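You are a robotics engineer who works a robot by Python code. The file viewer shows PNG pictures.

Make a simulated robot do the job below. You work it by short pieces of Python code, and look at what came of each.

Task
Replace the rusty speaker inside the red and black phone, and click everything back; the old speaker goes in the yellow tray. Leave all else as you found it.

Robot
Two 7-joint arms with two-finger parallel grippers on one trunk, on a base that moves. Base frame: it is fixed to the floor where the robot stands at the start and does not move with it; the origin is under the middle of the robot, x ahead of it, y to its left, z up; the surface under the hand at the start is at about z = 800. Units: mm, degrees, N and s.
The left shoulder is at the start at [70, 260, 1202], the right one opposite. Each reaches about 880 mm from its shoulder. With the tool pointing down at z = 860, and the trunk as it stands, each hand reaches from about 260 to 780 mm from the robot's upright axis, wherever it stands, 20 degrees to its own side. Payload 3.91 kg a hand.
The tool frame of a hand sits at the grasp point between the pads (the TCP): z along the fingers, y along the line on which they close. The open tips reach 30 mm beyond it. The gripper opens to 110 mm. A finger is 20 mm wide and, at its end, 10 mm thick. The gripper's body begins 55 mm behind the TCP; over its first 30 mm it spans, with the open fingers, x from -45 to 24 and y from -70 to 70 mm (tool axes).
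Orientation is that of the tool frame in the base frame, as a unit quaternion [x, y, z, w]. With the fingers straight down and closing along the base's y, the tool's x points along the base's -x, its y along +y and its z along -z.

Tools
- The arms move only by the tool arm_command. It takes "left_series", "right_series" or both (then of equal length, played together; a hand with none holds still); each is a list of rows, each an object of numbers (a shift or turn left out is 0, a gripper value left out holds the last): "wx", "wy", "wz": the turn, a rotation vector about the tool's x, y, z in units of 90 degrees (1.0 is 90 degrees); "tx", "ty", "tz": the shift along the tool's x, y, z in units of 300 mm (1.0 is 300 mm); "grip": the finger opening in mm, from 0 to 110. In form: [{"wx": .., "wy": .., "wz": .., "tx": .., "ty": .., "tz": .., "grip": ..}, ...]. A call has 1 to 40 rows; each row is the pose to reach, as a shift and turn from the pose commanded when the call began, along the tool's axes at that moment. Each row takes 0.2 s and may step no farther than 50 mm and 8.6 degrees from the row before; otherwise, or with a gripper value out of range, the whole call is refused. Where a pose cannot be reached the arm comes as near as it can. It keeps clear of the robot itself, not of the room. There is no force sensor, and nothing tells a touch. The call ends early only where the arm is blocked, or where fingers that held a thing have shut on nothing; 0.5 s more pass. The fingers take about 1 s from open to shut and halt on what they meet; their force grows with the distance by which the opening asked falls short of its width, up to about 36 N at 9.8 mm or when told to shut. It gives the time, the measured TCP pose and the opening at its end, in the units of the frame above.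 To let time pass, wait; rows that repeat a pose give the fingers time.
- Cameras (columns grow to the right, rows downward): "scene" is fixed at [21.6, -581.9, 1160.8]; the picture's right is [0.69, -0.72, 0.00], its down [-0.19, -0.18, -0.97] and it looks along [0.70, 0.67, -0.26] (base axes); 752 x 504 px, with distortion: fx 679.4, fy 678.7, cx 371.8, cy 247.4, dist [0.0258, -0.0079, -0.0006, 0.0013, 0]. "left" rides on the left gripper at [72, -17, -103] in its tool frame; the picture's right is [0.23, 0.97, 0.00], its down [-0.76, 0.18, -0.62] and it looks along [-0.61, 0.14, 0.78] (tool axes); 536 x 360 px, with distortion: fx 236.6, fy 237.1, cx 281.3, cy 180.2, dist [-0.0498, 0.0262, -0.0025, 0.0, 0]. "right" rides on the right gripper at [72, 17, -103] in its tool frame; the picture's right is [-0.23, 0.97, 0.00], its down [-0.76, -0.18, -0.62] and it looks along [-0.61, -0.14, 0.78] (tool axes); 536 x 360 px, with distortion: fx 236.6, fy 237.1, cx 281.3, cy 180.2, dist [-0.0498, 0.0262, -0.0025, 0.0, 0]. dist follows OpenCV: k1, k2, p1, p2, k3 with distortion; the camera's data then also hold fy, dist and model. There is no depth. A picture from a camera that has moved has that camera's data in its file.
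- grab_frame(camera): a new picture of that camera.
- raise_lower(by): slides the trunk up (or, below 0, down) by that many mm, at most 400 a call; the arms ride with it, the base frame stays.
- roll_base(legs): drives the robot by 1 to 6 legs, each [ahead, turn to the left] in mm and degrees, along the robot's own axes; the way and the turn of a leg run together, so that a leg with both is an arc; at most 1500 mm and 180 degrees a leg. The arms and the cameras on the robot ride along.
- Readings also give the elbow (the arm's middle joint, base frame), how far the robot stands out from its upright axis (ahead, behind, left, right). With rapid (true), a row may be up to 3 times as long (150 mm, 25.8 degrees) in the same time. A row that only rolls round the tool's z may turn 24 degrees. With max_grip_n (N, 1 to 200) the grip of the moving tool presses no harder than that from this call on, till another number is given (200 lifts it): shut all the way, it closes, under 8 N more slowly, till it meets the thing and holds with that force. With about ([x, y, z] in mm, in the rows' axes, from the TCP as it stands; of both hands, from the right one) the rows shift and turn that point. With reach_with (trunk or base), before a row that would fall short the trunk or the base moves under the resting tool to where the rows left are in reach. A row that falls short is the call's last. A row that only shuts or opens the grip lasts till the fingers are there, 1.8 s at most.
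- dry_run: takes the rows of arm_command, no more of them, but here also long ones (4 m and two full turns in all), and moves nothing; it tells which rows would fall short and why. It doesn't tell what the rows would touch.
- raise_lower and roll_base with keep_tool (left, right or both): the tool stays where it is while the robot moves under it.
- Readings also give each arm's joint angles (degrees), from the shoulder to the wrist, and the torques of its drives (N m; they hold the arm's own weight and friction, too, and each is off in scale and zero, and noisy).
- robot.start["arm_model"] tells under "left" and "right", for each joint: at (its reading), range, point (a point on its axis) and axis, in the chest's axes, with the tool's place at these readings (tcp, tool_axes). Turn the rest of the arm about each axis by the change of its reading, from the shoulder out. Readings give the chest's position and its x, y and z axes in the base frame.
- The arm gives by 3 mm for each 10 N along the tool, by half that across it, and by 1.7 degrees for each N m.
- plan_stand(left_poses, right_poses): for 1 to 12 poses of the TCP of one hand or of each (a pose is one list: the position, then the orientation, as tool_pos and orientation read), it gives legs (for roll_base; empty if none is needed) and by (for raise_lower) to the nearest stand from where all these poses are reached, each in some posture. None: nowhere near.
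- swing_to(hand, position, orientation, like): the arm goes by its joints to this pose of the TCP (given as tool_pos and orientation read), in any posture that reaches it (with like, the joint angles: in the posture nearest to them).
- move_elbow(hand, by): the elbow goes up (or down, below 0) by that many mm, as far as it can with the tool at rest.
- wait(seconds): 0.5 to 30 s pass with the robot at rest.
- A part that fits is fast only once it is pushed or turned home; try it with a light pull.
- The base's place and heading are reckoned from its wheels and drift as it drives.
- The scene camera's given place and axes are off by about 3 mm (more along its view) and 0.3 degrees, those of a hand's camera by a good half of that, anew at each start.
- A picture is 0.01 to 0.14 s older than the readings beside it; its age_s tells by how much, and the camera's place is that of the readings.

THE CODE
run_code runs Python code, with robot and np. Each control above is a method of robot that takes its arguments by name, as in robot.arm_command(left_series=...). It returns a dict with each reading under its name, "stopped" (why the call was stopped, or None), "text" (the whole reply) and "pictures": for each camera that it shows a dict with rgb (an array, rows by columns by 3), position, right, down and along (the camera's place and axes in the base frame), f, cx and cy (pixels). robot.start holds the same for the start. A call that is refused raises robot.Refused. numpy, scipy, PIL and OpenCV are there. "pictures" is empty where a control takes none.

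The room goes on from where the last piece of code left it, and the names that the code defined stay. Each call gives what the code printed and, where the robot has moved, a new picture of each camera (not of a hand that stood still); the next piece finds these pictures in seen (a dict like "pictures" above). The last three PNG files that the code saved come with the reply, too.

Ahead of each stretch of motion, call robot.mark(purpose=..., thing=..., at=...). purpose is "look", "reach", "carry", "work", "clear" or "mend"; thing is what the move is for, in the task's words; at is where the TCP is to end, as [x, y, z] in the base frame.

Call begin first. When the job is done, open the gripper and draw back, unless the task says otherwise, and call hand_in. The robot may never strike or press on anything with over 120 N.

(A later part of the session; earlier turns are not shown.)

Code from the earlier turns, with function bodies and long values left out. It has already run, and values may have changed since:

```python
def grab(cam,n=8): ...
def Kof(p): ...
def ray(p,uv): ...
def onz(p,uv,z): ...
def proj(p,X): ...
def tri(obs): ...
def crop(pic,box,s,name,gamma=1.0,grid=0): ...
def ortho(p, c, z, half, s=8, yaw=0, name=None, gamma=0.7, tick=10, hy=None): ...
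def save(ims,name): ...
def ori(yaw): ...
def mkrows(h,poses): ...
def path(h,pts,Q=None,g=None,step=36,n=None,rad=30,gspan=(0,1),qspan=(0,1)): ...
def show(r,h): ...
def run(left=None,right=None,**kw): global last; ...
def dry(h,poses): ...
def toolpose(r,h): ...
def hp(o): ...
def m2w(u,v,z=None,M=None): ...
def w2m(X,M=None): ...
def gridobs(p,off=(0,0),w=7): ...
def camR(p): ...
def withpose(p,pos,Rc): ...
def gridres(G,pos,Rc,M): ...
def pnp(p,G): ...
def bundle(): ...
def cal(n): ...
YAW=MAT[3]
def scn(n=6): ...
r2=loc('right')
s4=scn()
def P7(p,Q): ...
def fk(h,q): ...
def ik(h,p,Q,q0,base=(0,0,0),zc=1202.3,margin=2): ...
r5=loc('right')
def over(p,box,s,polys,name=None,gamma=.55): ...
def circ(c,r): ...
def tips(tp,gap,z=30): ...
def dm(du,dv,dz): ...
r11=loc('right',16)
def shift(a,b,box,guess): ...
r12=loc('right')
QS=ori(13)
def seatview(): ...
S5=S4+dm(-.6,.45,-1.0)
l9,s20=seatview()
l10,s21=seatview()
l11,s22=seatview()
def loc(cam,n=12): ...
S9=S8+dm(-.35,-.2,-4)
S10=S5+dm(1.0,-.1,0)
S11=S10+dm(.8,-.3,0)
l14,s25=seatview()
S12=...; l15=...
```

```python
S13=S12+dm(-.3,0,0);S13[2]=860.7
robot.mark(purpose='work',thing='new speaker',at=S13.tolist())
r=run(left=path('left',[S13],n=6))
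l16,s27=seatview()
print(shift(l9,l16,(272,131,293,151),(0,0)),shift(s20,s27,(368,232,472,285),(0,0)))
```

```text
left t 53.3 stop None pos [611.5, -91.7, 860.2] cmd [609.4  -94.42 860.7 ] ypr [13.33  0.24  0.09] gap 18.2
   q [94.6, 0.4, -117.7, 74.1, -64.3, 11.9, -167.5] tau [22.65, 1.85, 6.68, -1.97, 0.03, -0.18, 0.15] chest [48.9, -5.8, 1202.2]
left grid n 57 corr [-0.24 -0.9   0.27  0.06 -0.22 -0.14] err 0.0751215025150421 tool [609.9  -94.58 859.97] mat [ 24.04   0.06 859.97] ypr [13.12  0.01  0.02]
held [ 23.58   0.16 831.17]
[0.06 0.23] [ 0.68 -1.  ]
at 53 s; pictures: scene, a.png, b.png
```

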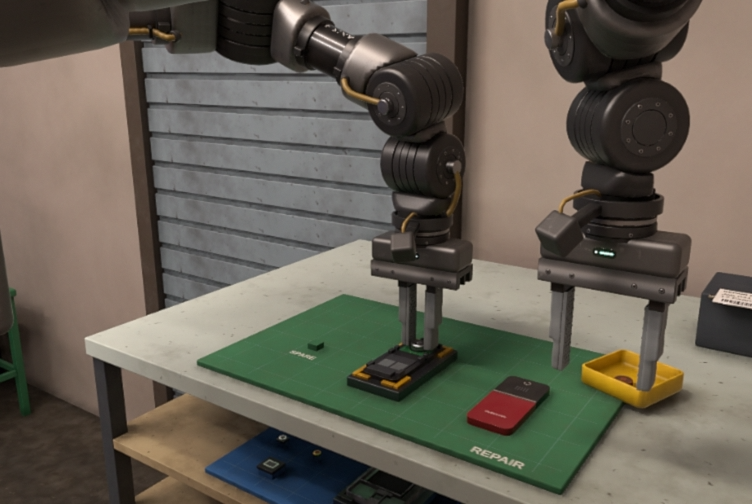

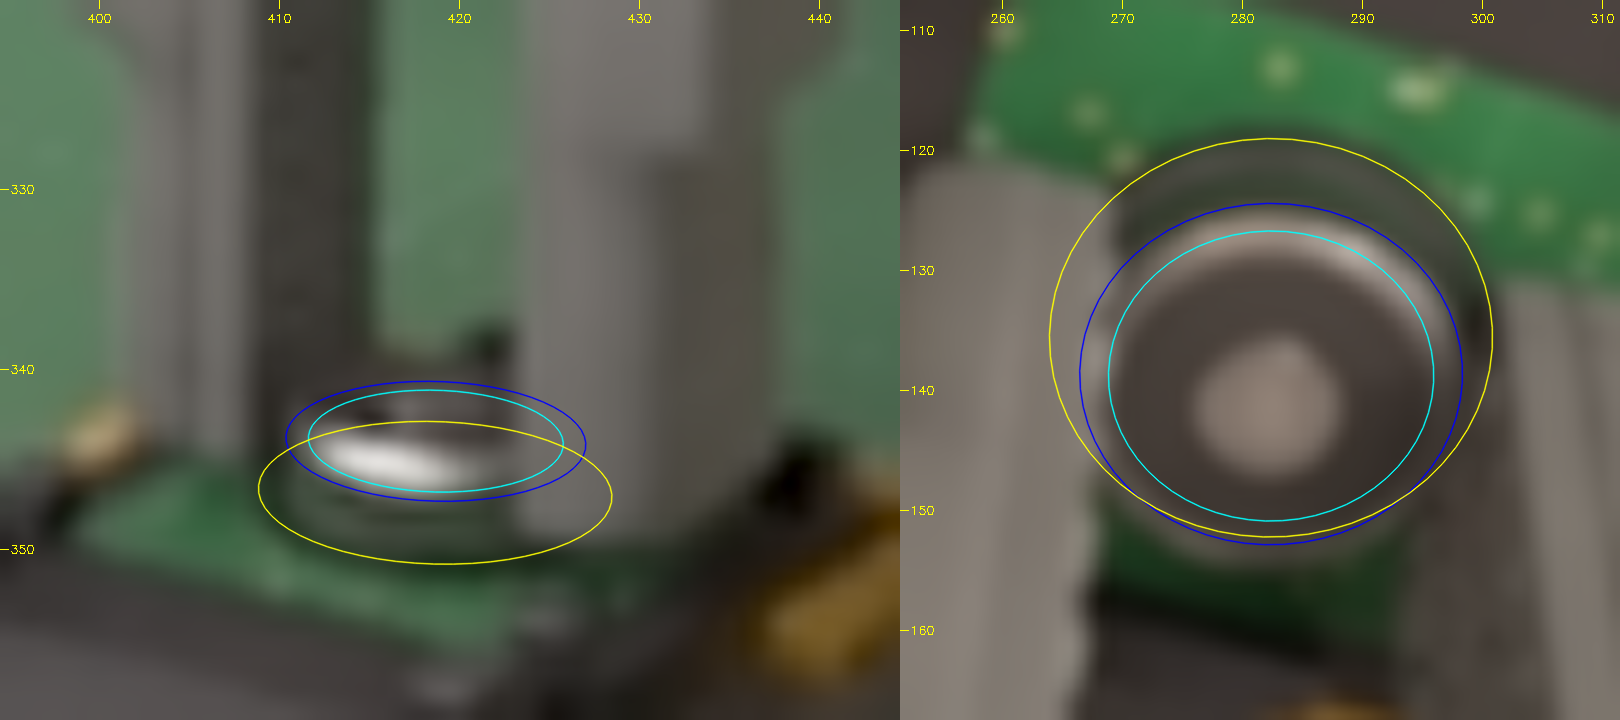

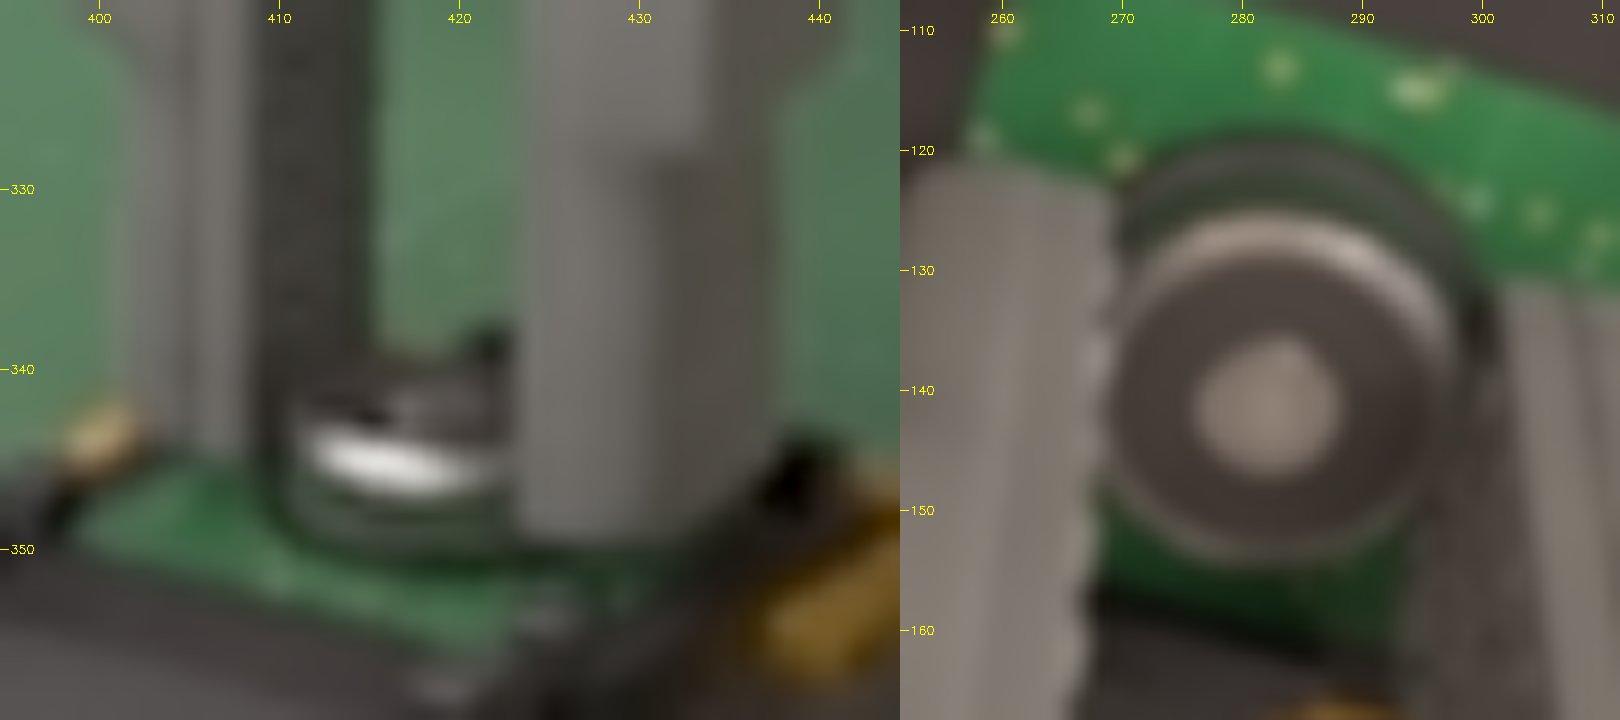

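```python
S14=S13+dm(-.3,.1,0); S14[2]=861.6
robot.mark(purpose='work',thing='new speaker',at=S14.tolist())
r=run(left=[(S14+[0,0,z],QS,None) for z in (3,9,14,14,9,4,1.5,.4,0)])
l17,s28=seatview()
```

```text
left t 55.3 stop None pos [610.6, -92.7, 861.4] cmd [609.09 -94.37 861.6 ] ypr [13.33  0.24  0.09] gap 18.2
   q [94.7, 0.5, -117.7, 74.4, -64.3, 11.9, -167.4] tau [21.82, 2.21, 6.73, -1.99, 0.08, -0.13, 0.21] chest [49.1, -5.8, 1202.3]
left grid n 58 corr [-0.19 -1.38 -0.09  0.03 -0.17 -0.08] err 0.08229454998491019 tool [609.99 -94.04 861.14] mat [ 24.21   0.58 861.14] ypr [13.15 -0.02  0.01]
held [ 23.77   0.67 832.34]
at 55 s; pictures: scene, a.png, b.png
```

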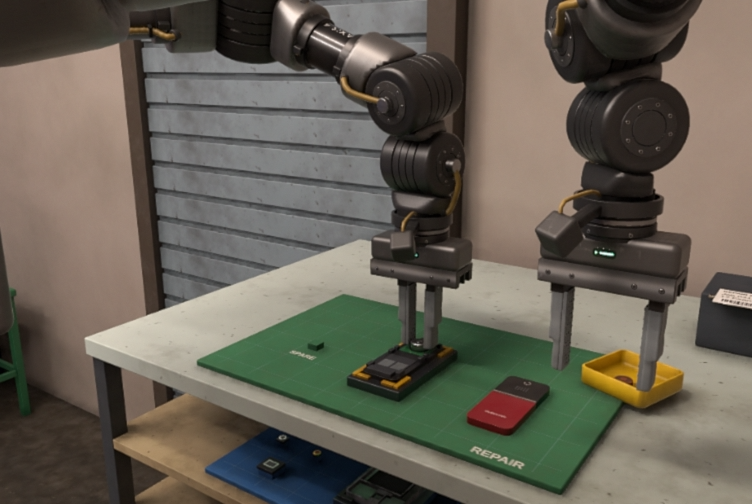

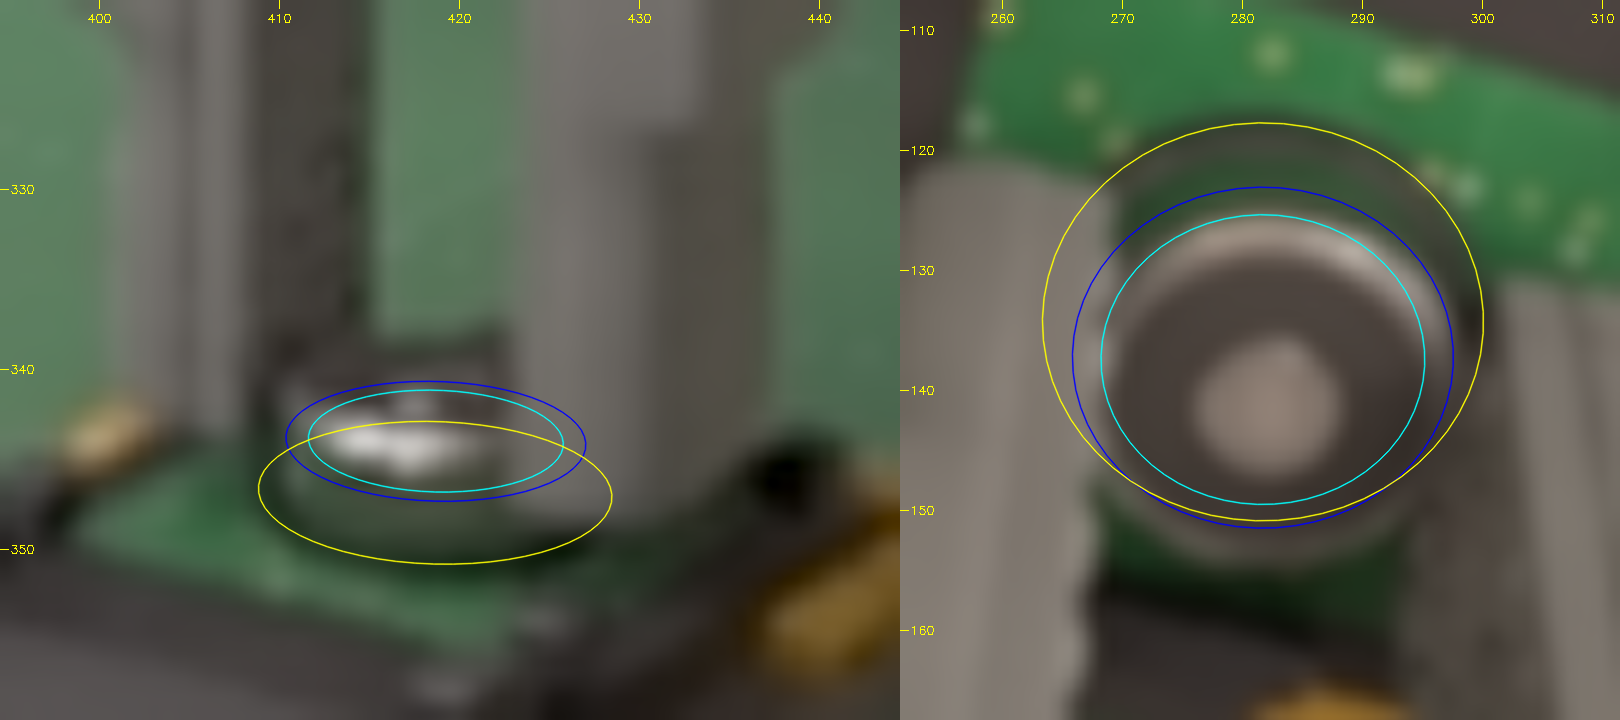

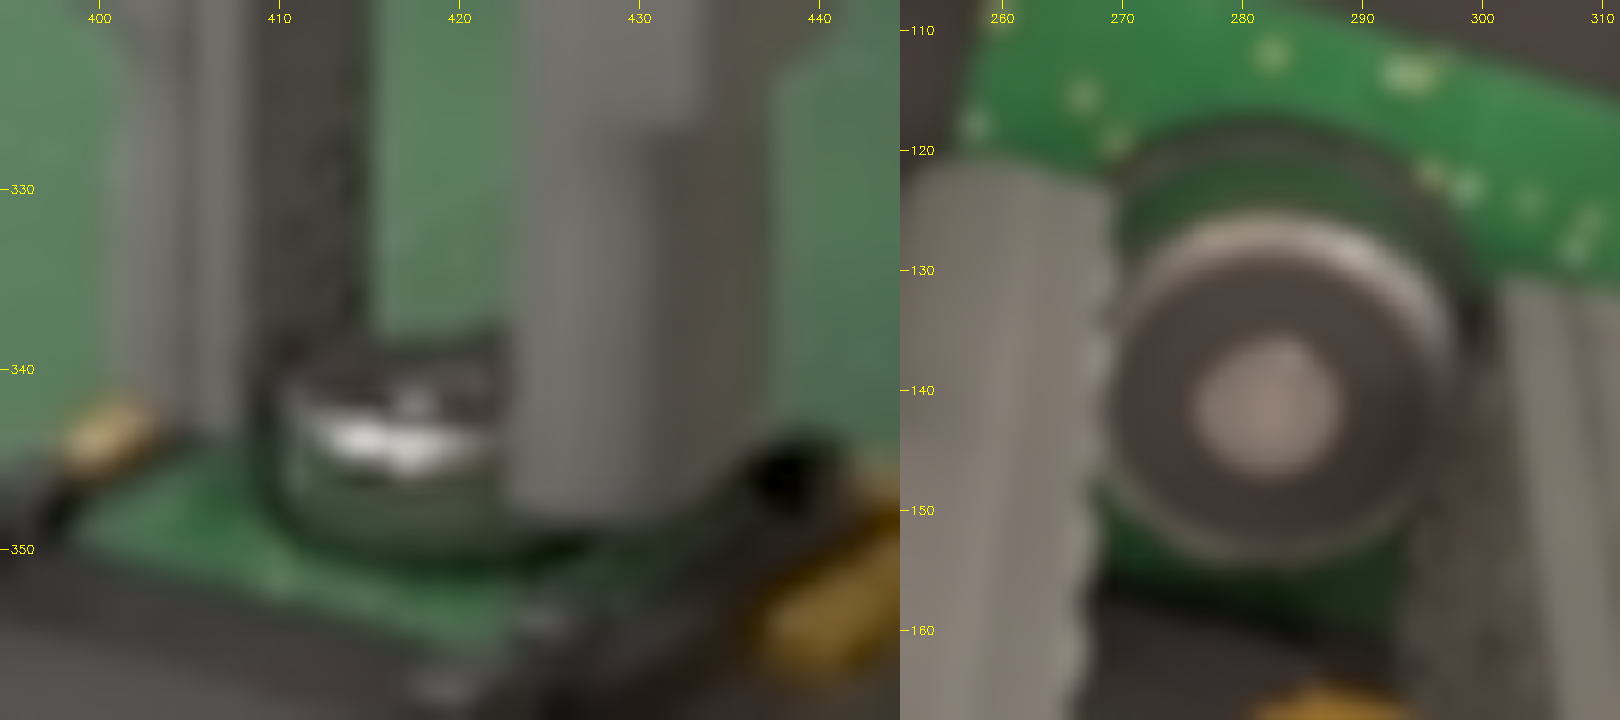

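```python
S15=S14+dm(-.15,.15,-3.3)
robot.mark(purpose='work',thing='new speaker',at=(S15-[0,0,11]).tolist())
r=run(left=[(S15+[0,0,z],QS,None) for z in (2.3,1.1,0)])
l18,s29=seatview()
if l18['tool'][0][2]<859.3:
    r=run(left=path('left',[S15-[0,0,11]],n=6))
    l19,s30=seatview()
    print(shift(l9,l19,(272,131,293,151),(0,0)),shift(s20,s30,(368,232,472,285),(0,0)))
```

```text
left t 56.2 stop None pos [609.8, -93.5, 858.2] cmd [608.92 -94.25 858.3 ] ypr [13.33  0.11 -0.01] gap 18.2
   q [94.4, 0.5, -117.8, 74.3, -64.1, 11.6, -167.4] tau [20.86, 1.68, 5.97, -1.04, -0.21, 0.18, 0.14] chest [48.8, -5.8, 1202.3]
left grid n 57 corr [-0.22 -0.92  0.08  0.05 -0.06 -0.11] err 0.07514700264669125 tool [609.82 -94.25 859.22] mat [ 24.01   0.4  859.22] ypr [13.12 -0.04 -0.01]
held [ 23.57   0.48 830.42]
left t 57.6 stop None pos [609.6, -93.6, 858.0] cmd [608.92 -94.25 847.3 ] ypr [13.33 -0.14 -0.21] gap 18.2
   q [94.3, 0.4, -118.0, 73.9, -63.9, 11.5, -167.6] tau [9.27, -0.43, 1.68, -0.41, 0.47, 0.09, 0.05] chest [46.1, -4.3, 1201.6]
left grid n 55 corr [-0.78 -2.09 -0.06  0.03 -0.24 -0.18] err 0.0716246398729268 tool [609.25 -94.19 858.24] mat [ 23.46   0.54 858.24] ypr [13.2  -0.4  -0.11]
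held [ 23.19   0.54 829.43]
[0.03 0.25] [-0.48  0.6 ]
at 58 s; pictures: scene, a.png, b.png
```

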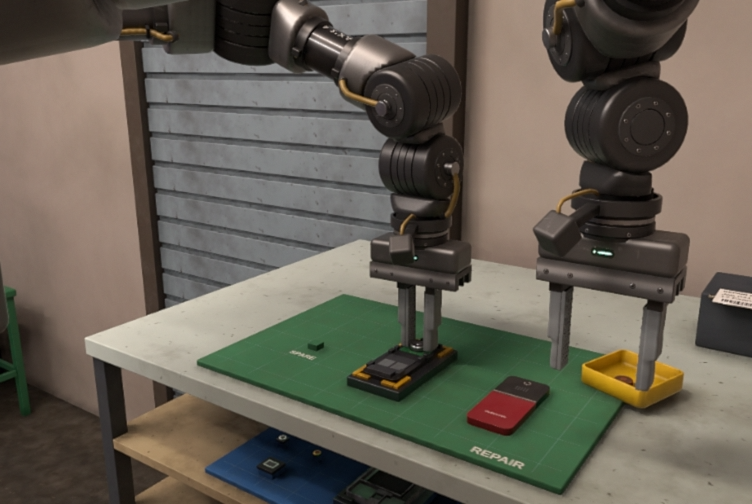

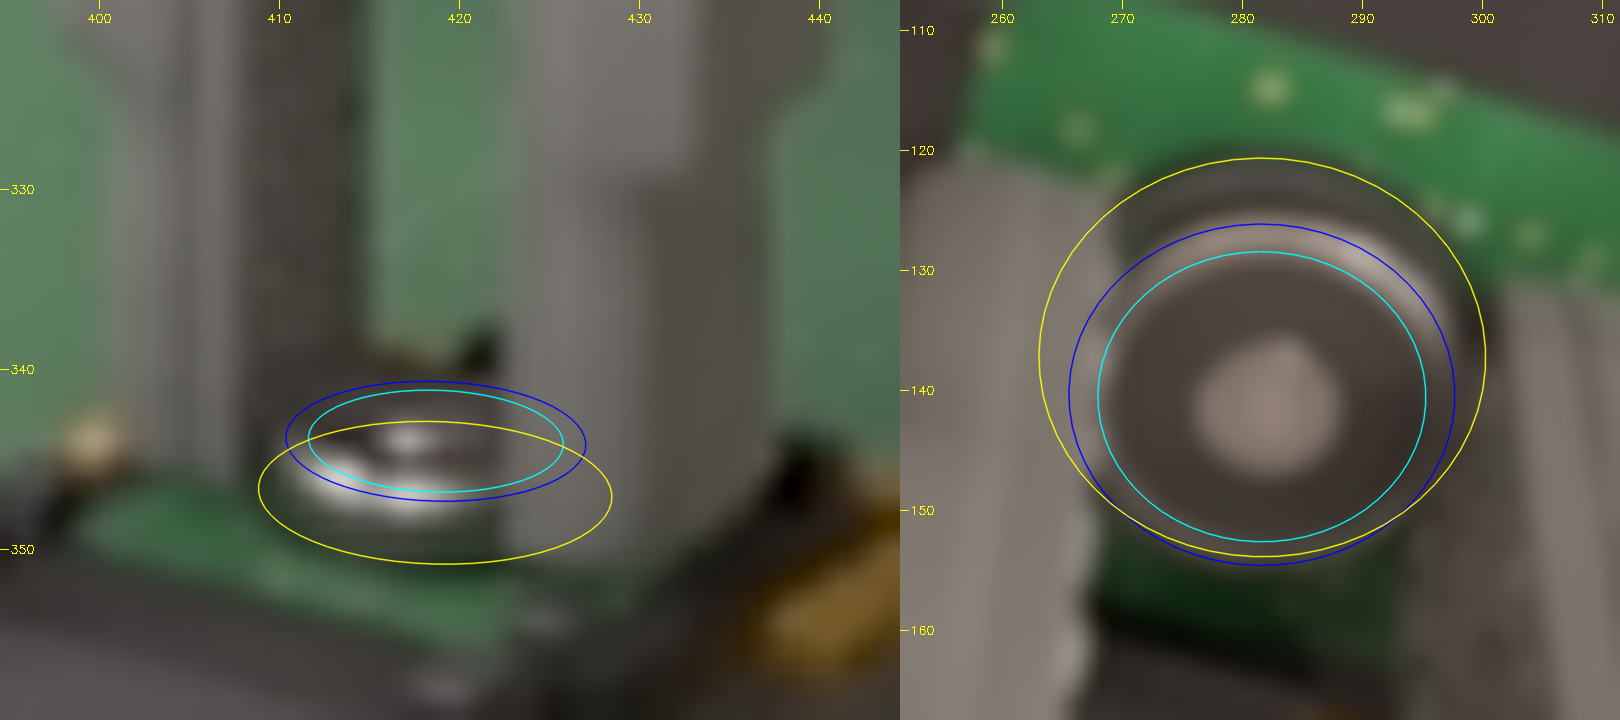

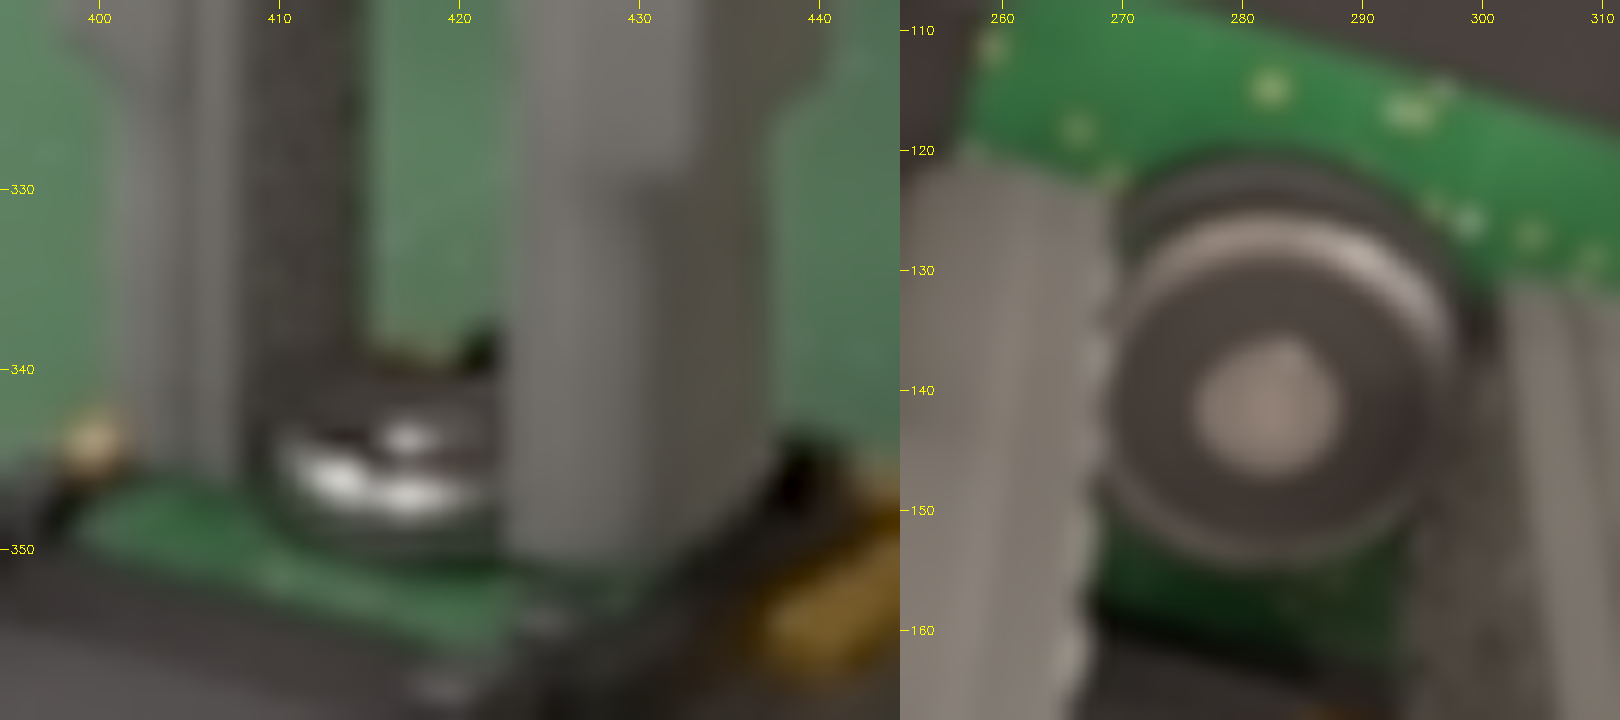

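```python
S16=S15.copy();S16[2]=857.3
robot.mark(purpose='clear',thing='new speaker',at=S16.tolist())
r=run(left=path('left',[S16],n=5))
l20,s31=seatview()
r=run(left=[(S16,QS,27)])
l21,s32=seatview()
def spk(l):
    d=shift(l9,l,(272,131,293,151),(0,0)); return w2m(onz(l,np.array([282.3,141])+d,829.7))
for n,l in (('l9',l9),('l10',l10),('l11',l11),('l15',l15),('l19',l19),('l20',l20),('l21',l21)): print(n,spk(l))
```

```text
left t 58.8 stop None pos [609.7, -93.6, 858.1] cmd [608.92 -94.25 857.3 ] ypr [13.33  0.1  -0.13] gap 18.2
   q [94.4, 0.4, -117.9, 74.1, -64.1, 11.7, -167.5] tau [20.3, 1.66, 5.65, -1.5, 0.11, 0.01, 0.1] chest [48.1, -6.0, 1202.3]
left grid n 56 corr [-0.8  -0.75  0.63  0.08 -0.1  -0.17] err 0.0745885954047764 tool [609.41 -94.25 858.33] mat [ 23.61   0.47 858.33] ypr [13.17 -0.1  -0.03]
held [ 23.2    0.53 829.53]
left t 59.8 stop None pos [608.7, -93.9, 856.1] cmd [608.92 -94.25 857.3 ] ypr [13.33  0.11 -0.01] gap 26.6
   q [94.3, 0.5, -117.9, 74.4, -64.0, 11.5, -167.3] tau [21.84, 1.18, 6.79, -1.99, 0.18, -0.05, 0.01] chest [49.1, -6.5, 1202.3]
left grid n 53 corr [-0.62 -0.57  0.7   0.02 -0.15 -0.15] err 0.08168228911357302 tool [608.87 -93.86 856.32] mat [ 23.13   0.93 856.32] ypr [13.18 -0.09  0.02]
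held [ 22.72   1.02 827.52]
l9 [ 23.34   0.76 829.7 ]
l10 [ 23.36   0.69 829.7 ]
l11 [ 23.42   0.54 829.7 ]
l15 [ 23.66   0.36 829.7 ]
l19 [ 23.15   0.61 829.7 ]
l20 [ 23.25   0.63 829.7 ]
l21 [ 23.2    0.75 829.7 ]
at 60 s; pictures: scene, left, a.png, b.png
```

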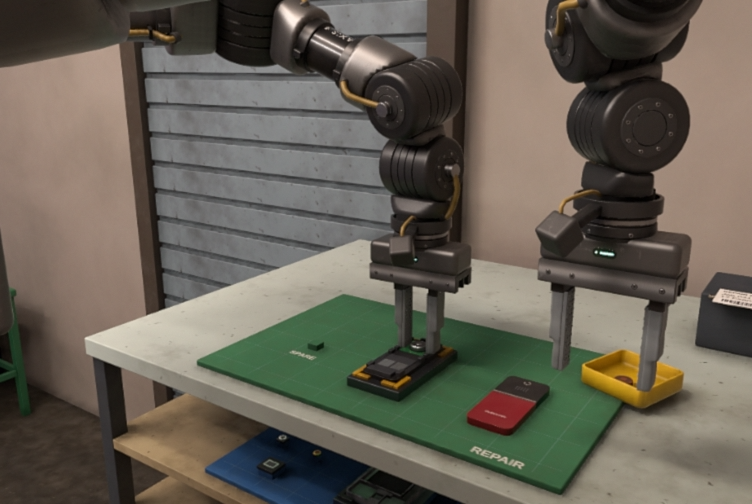

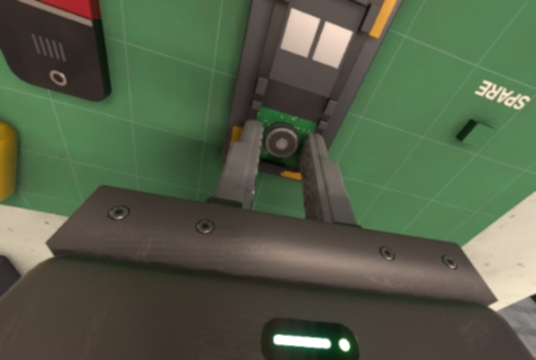

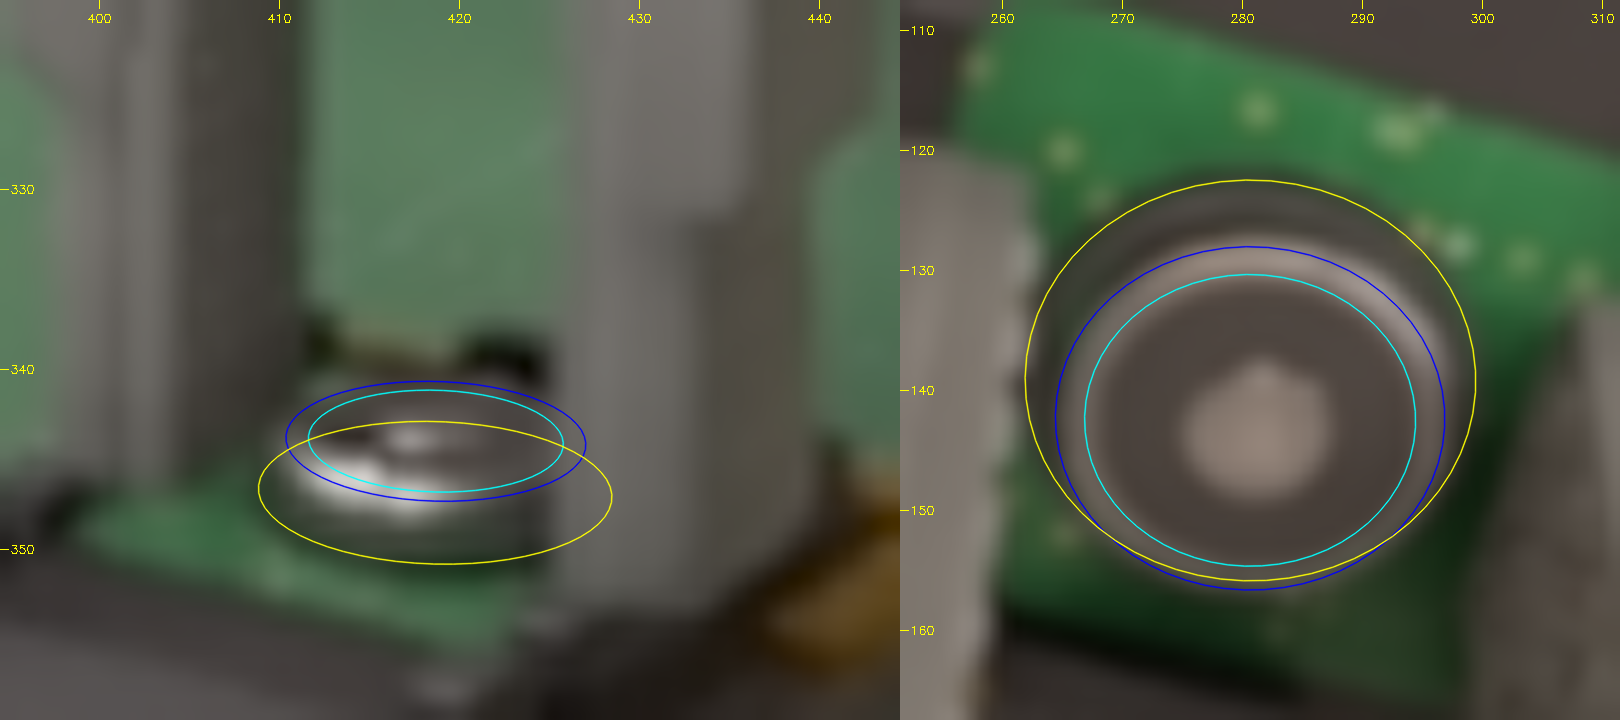

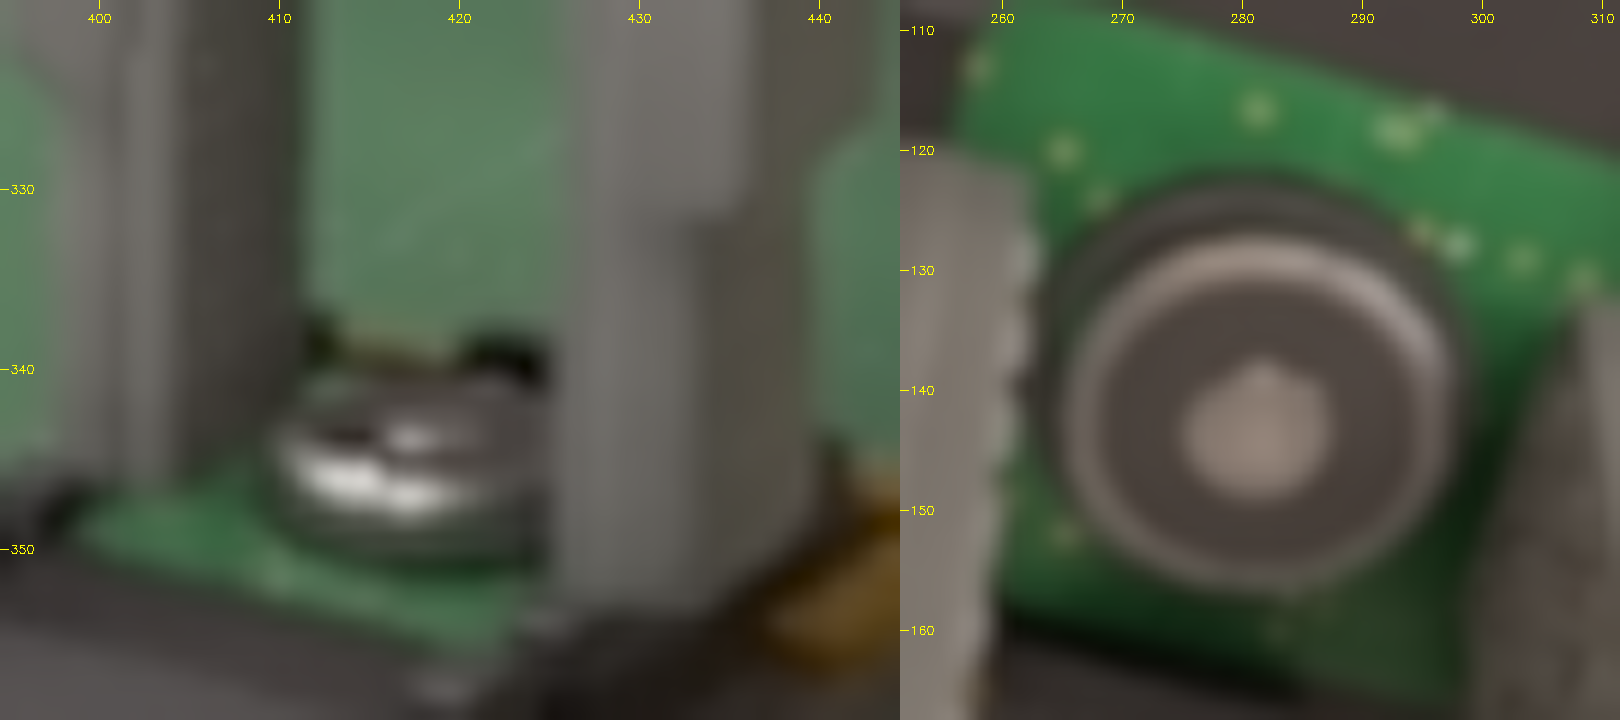

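```python
U=S16+dm(0,-.3,0);U[2]=867
robot.mark(purpose='work',thing='new speaker',at=(U-[0,0,11]).tolist())
r=run(left=path('left',[U],n=3)+[(U,QS,0)])
if r['left_finger_gap']<3:
    r=run(left=path('left',[U-[0,0,11]],n=6))
l22,s33=seatview()
```

```text
left t 61.8 stop None pos [609.8, -92.9, 865.5] cmd [608.96 -94.54 867.  ] ypr [13.33  0.11 -0.01] gap 0.2
   q [95.3, 0.6, -117.4, 75.0, -64.6, 12.1, -167.0] tau [21.69, 0.71, 6.53, -2.56, 0.08, 0.05, 0.05] chest [49.1, -6.0, 1202.3]
left t 63.2 stop None pos [610.1, -94.4, 862.6] cmd [608.96 -94.54 856.  ] ypr [13.33 -0.13 -0.1 ] gap 0.2
   q [94.7, 0.3, -117.8, 74.1, -64.3, 11.9, -167.4] tau [14.37, -0.64, 3.95, -1.08, 1.01, -0.06, 0.07] chest [47.8, -5.2, 1201.7]
left grid n 60 corr [-1.65 -1.66  1.03  0.11 -0.16 -0.18] err 0.06716300858546922 tool [609.62 -94.38 862.12] mat [ 23.79   0.3  862.12] ypr [13.18 -0.25  0.  ]
held [ 23.45   0.36 833.31]
at 63 s; pictures: scene, left, a.png, b.png
```

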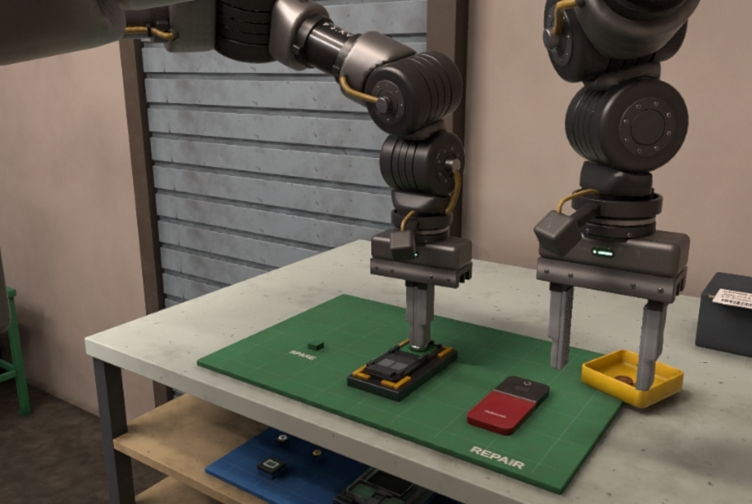

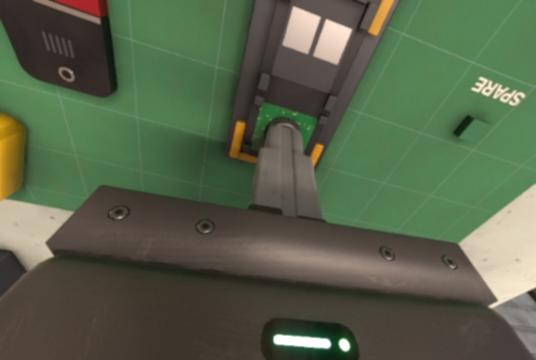

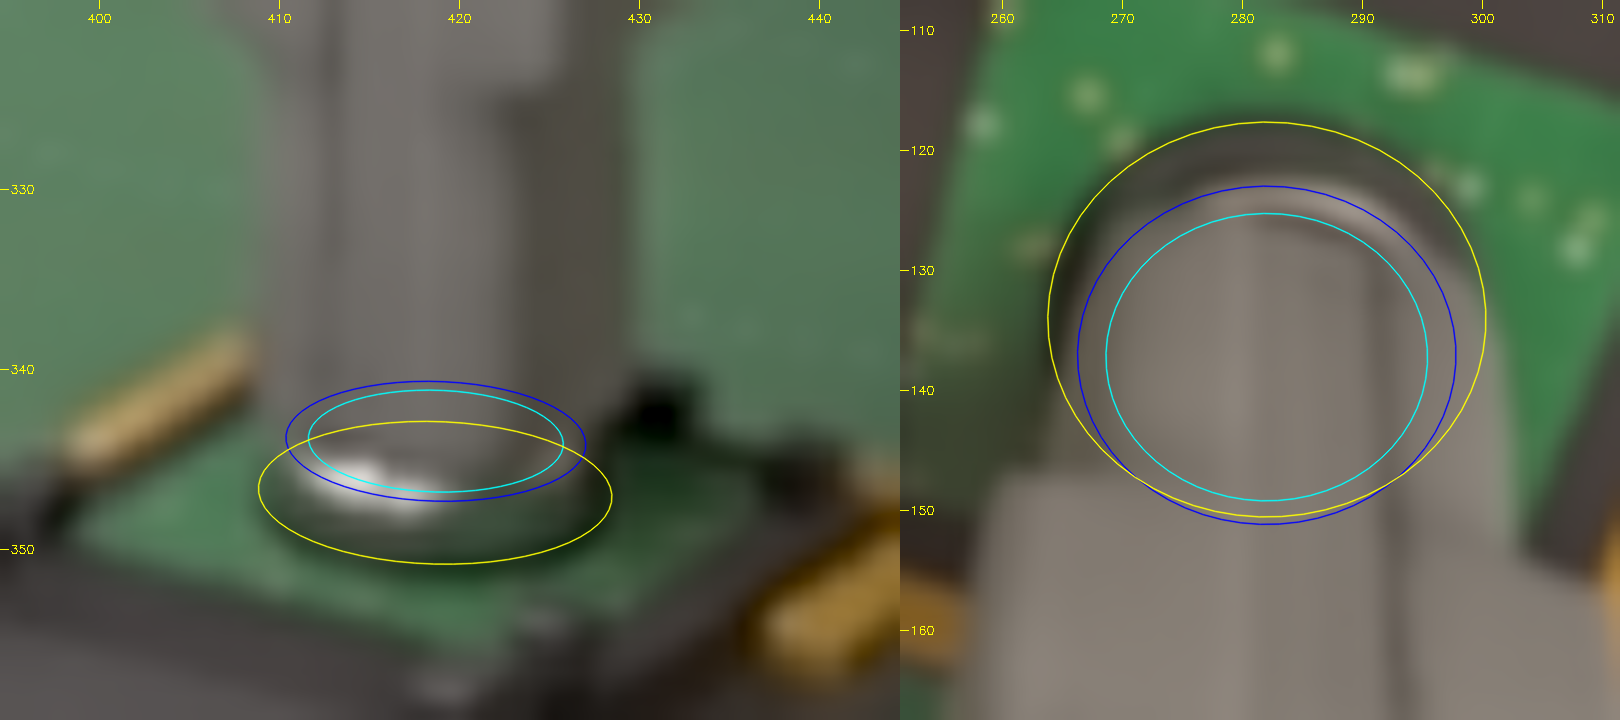

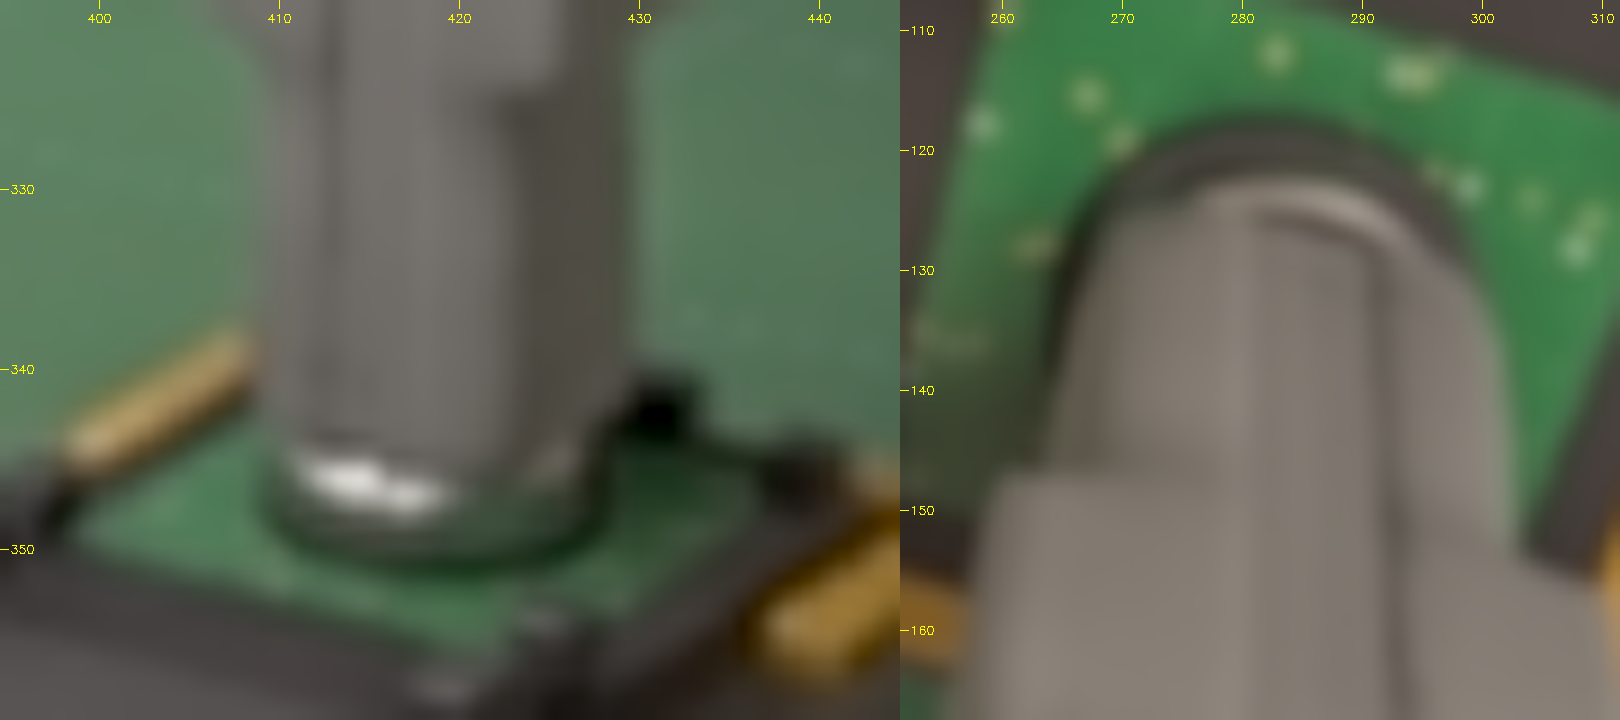

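```python
robot.mark(purpose='work',thing='new speaker',at=(U-[0,0,14.5]).tolist())
r=run(left=path('left',[U-[0,0,14.5]],n=3))
l23,s34=seatview(); print(shift(s33,s34,(368,230,472,282),(0,0)),shift(s33,s34,(410,343,420,349),(0,0)),shift(s32,s34,(410,345,420,349),(0,0)))
LW=np.array([500,110,950.])
robot.mark(purpose='clear',thing='new speaker',at=LW.tolist())
r=run(left=path('left',[U+[0,0,45],LW],ori(15),70,n=11,rad=35,gspan=(.25,1)))
s35=scn(12)
save([crop(s,(395,325,445,362),16,None,.6,10) for s in (s4,s35)],'a.png')
c=m2w(-18.5,-135.1)
save([ortho(p,c,816.5,65,6,yaw=YAW,hy=35) for p in (r5,r11,r12)]+[ortho(r2,m2w(-10.3,0),832.6,65,6,yaw=YAW,hy=35)],'b.png')
```

```text
left t 63.9 stop None pos [610.1, -94.4, 862.6] cmd [608.96 -94.54 852.5 ] ypr [13.33 -0.13 -0.1 ] gap 0.2
   q [94.7, 0.3, -117.9, 73.9, -64.2, 12.0, -167.6] tau [11.42, 0.19, 2.93, -1.03, 1.02, -0.24, 0.11] chest [48.1, -4.7, 1202.0]
left grid n 61 corr [-1.66 -1.59  1.05  0.09 -0.19 -0.18] err 0.06936885688146474 tool [609.6  -94.37 862.08] mat [ 23.77   0.32 862.08] ypr [13.18 -0.3  -0.03]
held [ 23.46   0.36 833.27]
[-0.09  0.07] [-0.01  0.01] [-0.15 -0.11]
left t 66.7 stop None pos [500.6, 109.5, 949.9] cmd [500. 110. 950.] ypr [14.93 -0.11  0.01] gap 69.4
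   q [107.1, 33.2, -111.8, 130.7, -71.7, 3.0, -145.9] tau [16.45, -0.83, 6.27, -0.85, -0.04, -0.01, 0.01] chest [48.7, -5.6, 1201.7]
at 67 s; pictures: scene, left, a.png, b.png
```

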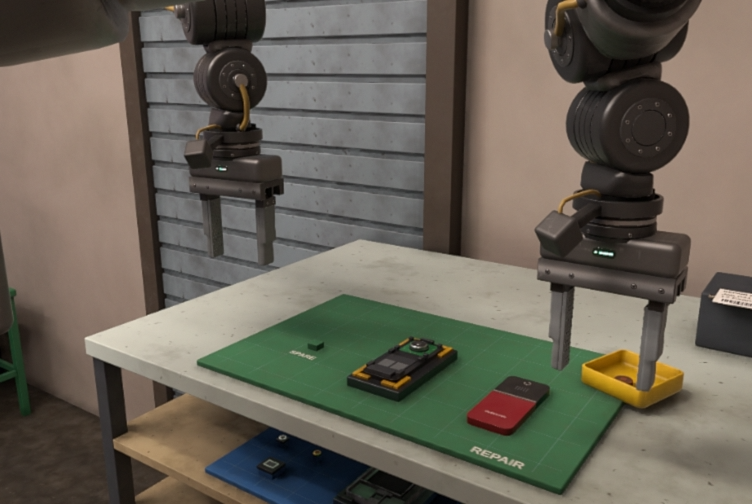

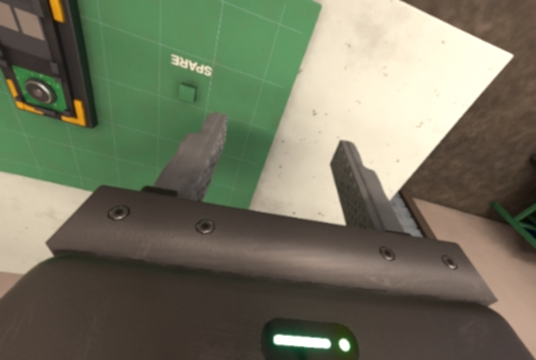

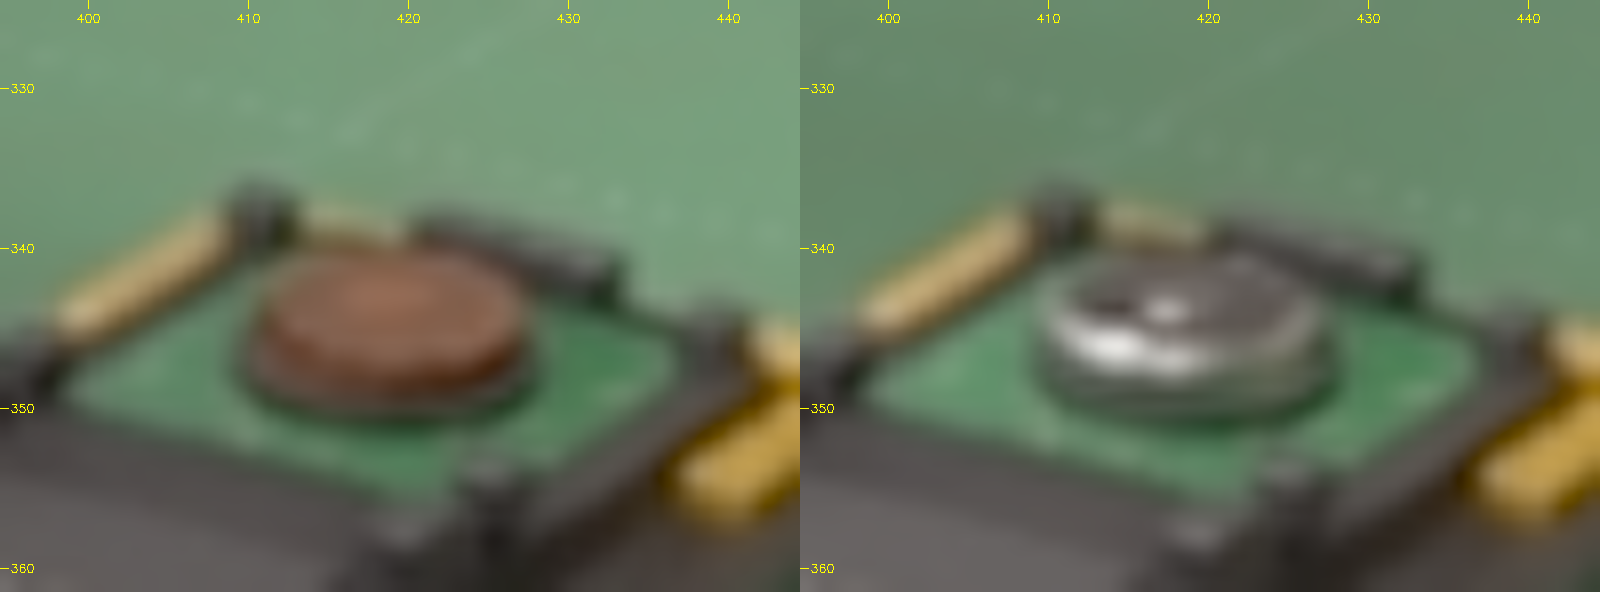

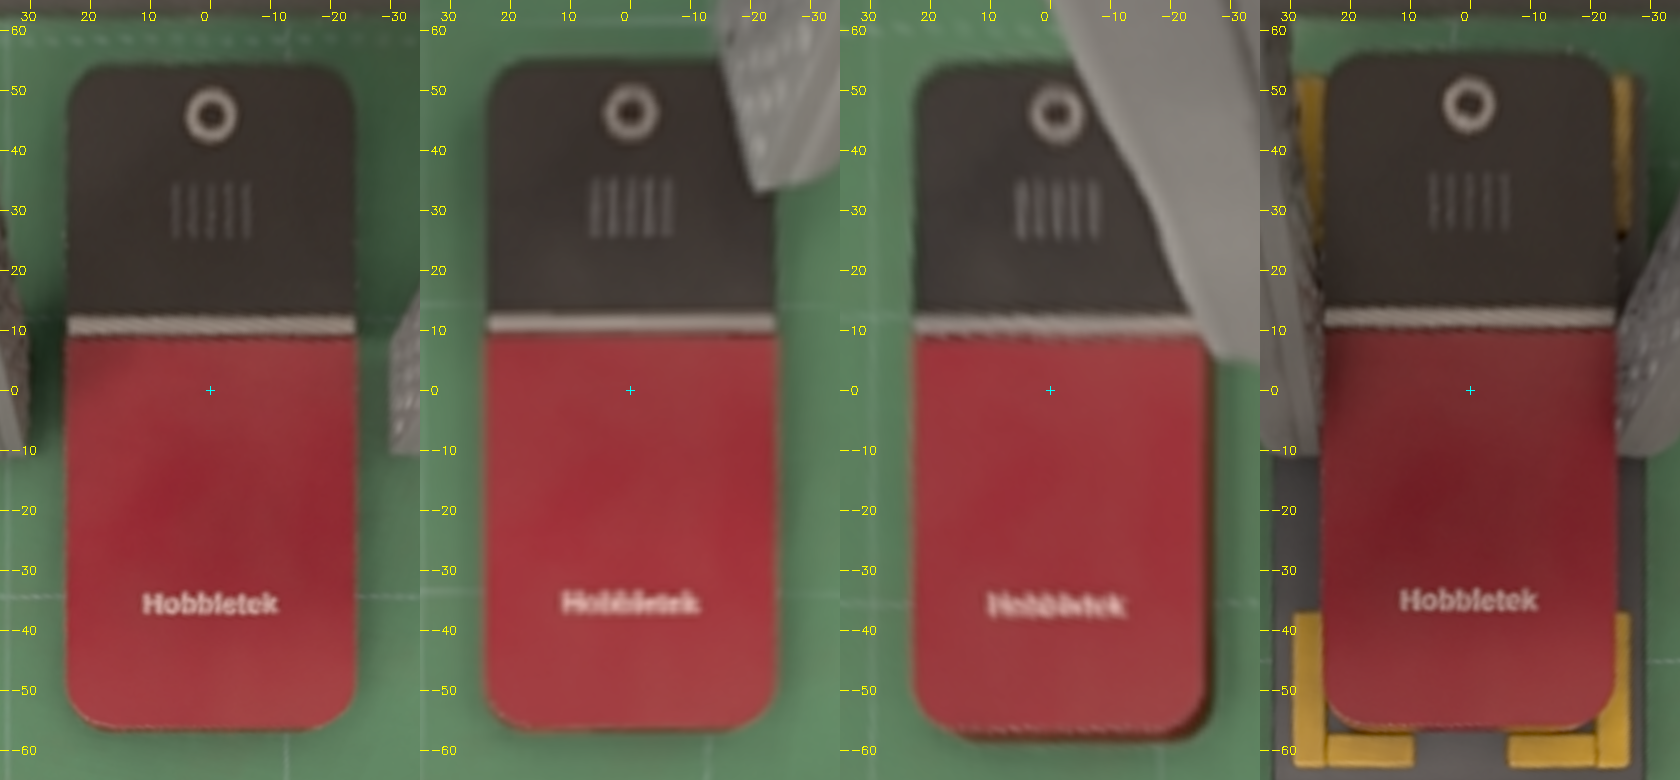

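```python
QC=ori(9.3); C1=m2w(-18.2,-135.4,840.3)
robot.mark(purpose='reach',thing='back cover of the red and black phone',at=C1.tolist())
r=run(right=path('right',[C1+[0,0,42],C1],QC,None,n=9,rad=25)+[(C1,QC,None)],max_grip_n=200)
r13=loc('right',16)
save([ortho(p,m2w(23.1,.15),829.7,18,20,yaw=YAW,tick=5,gamma=.6) for p in (r5,r13)],'a.png')
```

```text
right t 69.0 stop None pos [591.1, -234.8, 838.6] cmd [ 589.46 -234.99  840.3 ] ypr [9.76 0.02 0.23] gap 62.7
   q [91.3, 5.0, -117.5, 71.8, -64.0, 9.6, 135.1] tau [25.36, -1.8, 6.73, -1.28, -0.42, 0.3, 0.59] chest [49.9, -5.7, 1204.1]
right grid n 14 corr [-0.14 -0.55 -0.21 -0.04 -0.04 -0.01] err 0.03723641089091583 tool [ 590.53 -235.49  838.79] mat [ -17.23 -136.06  838.79] ypr [ 9.6  -0.08  0.07]
at 69 s; pictures: scene, right, a.png
```

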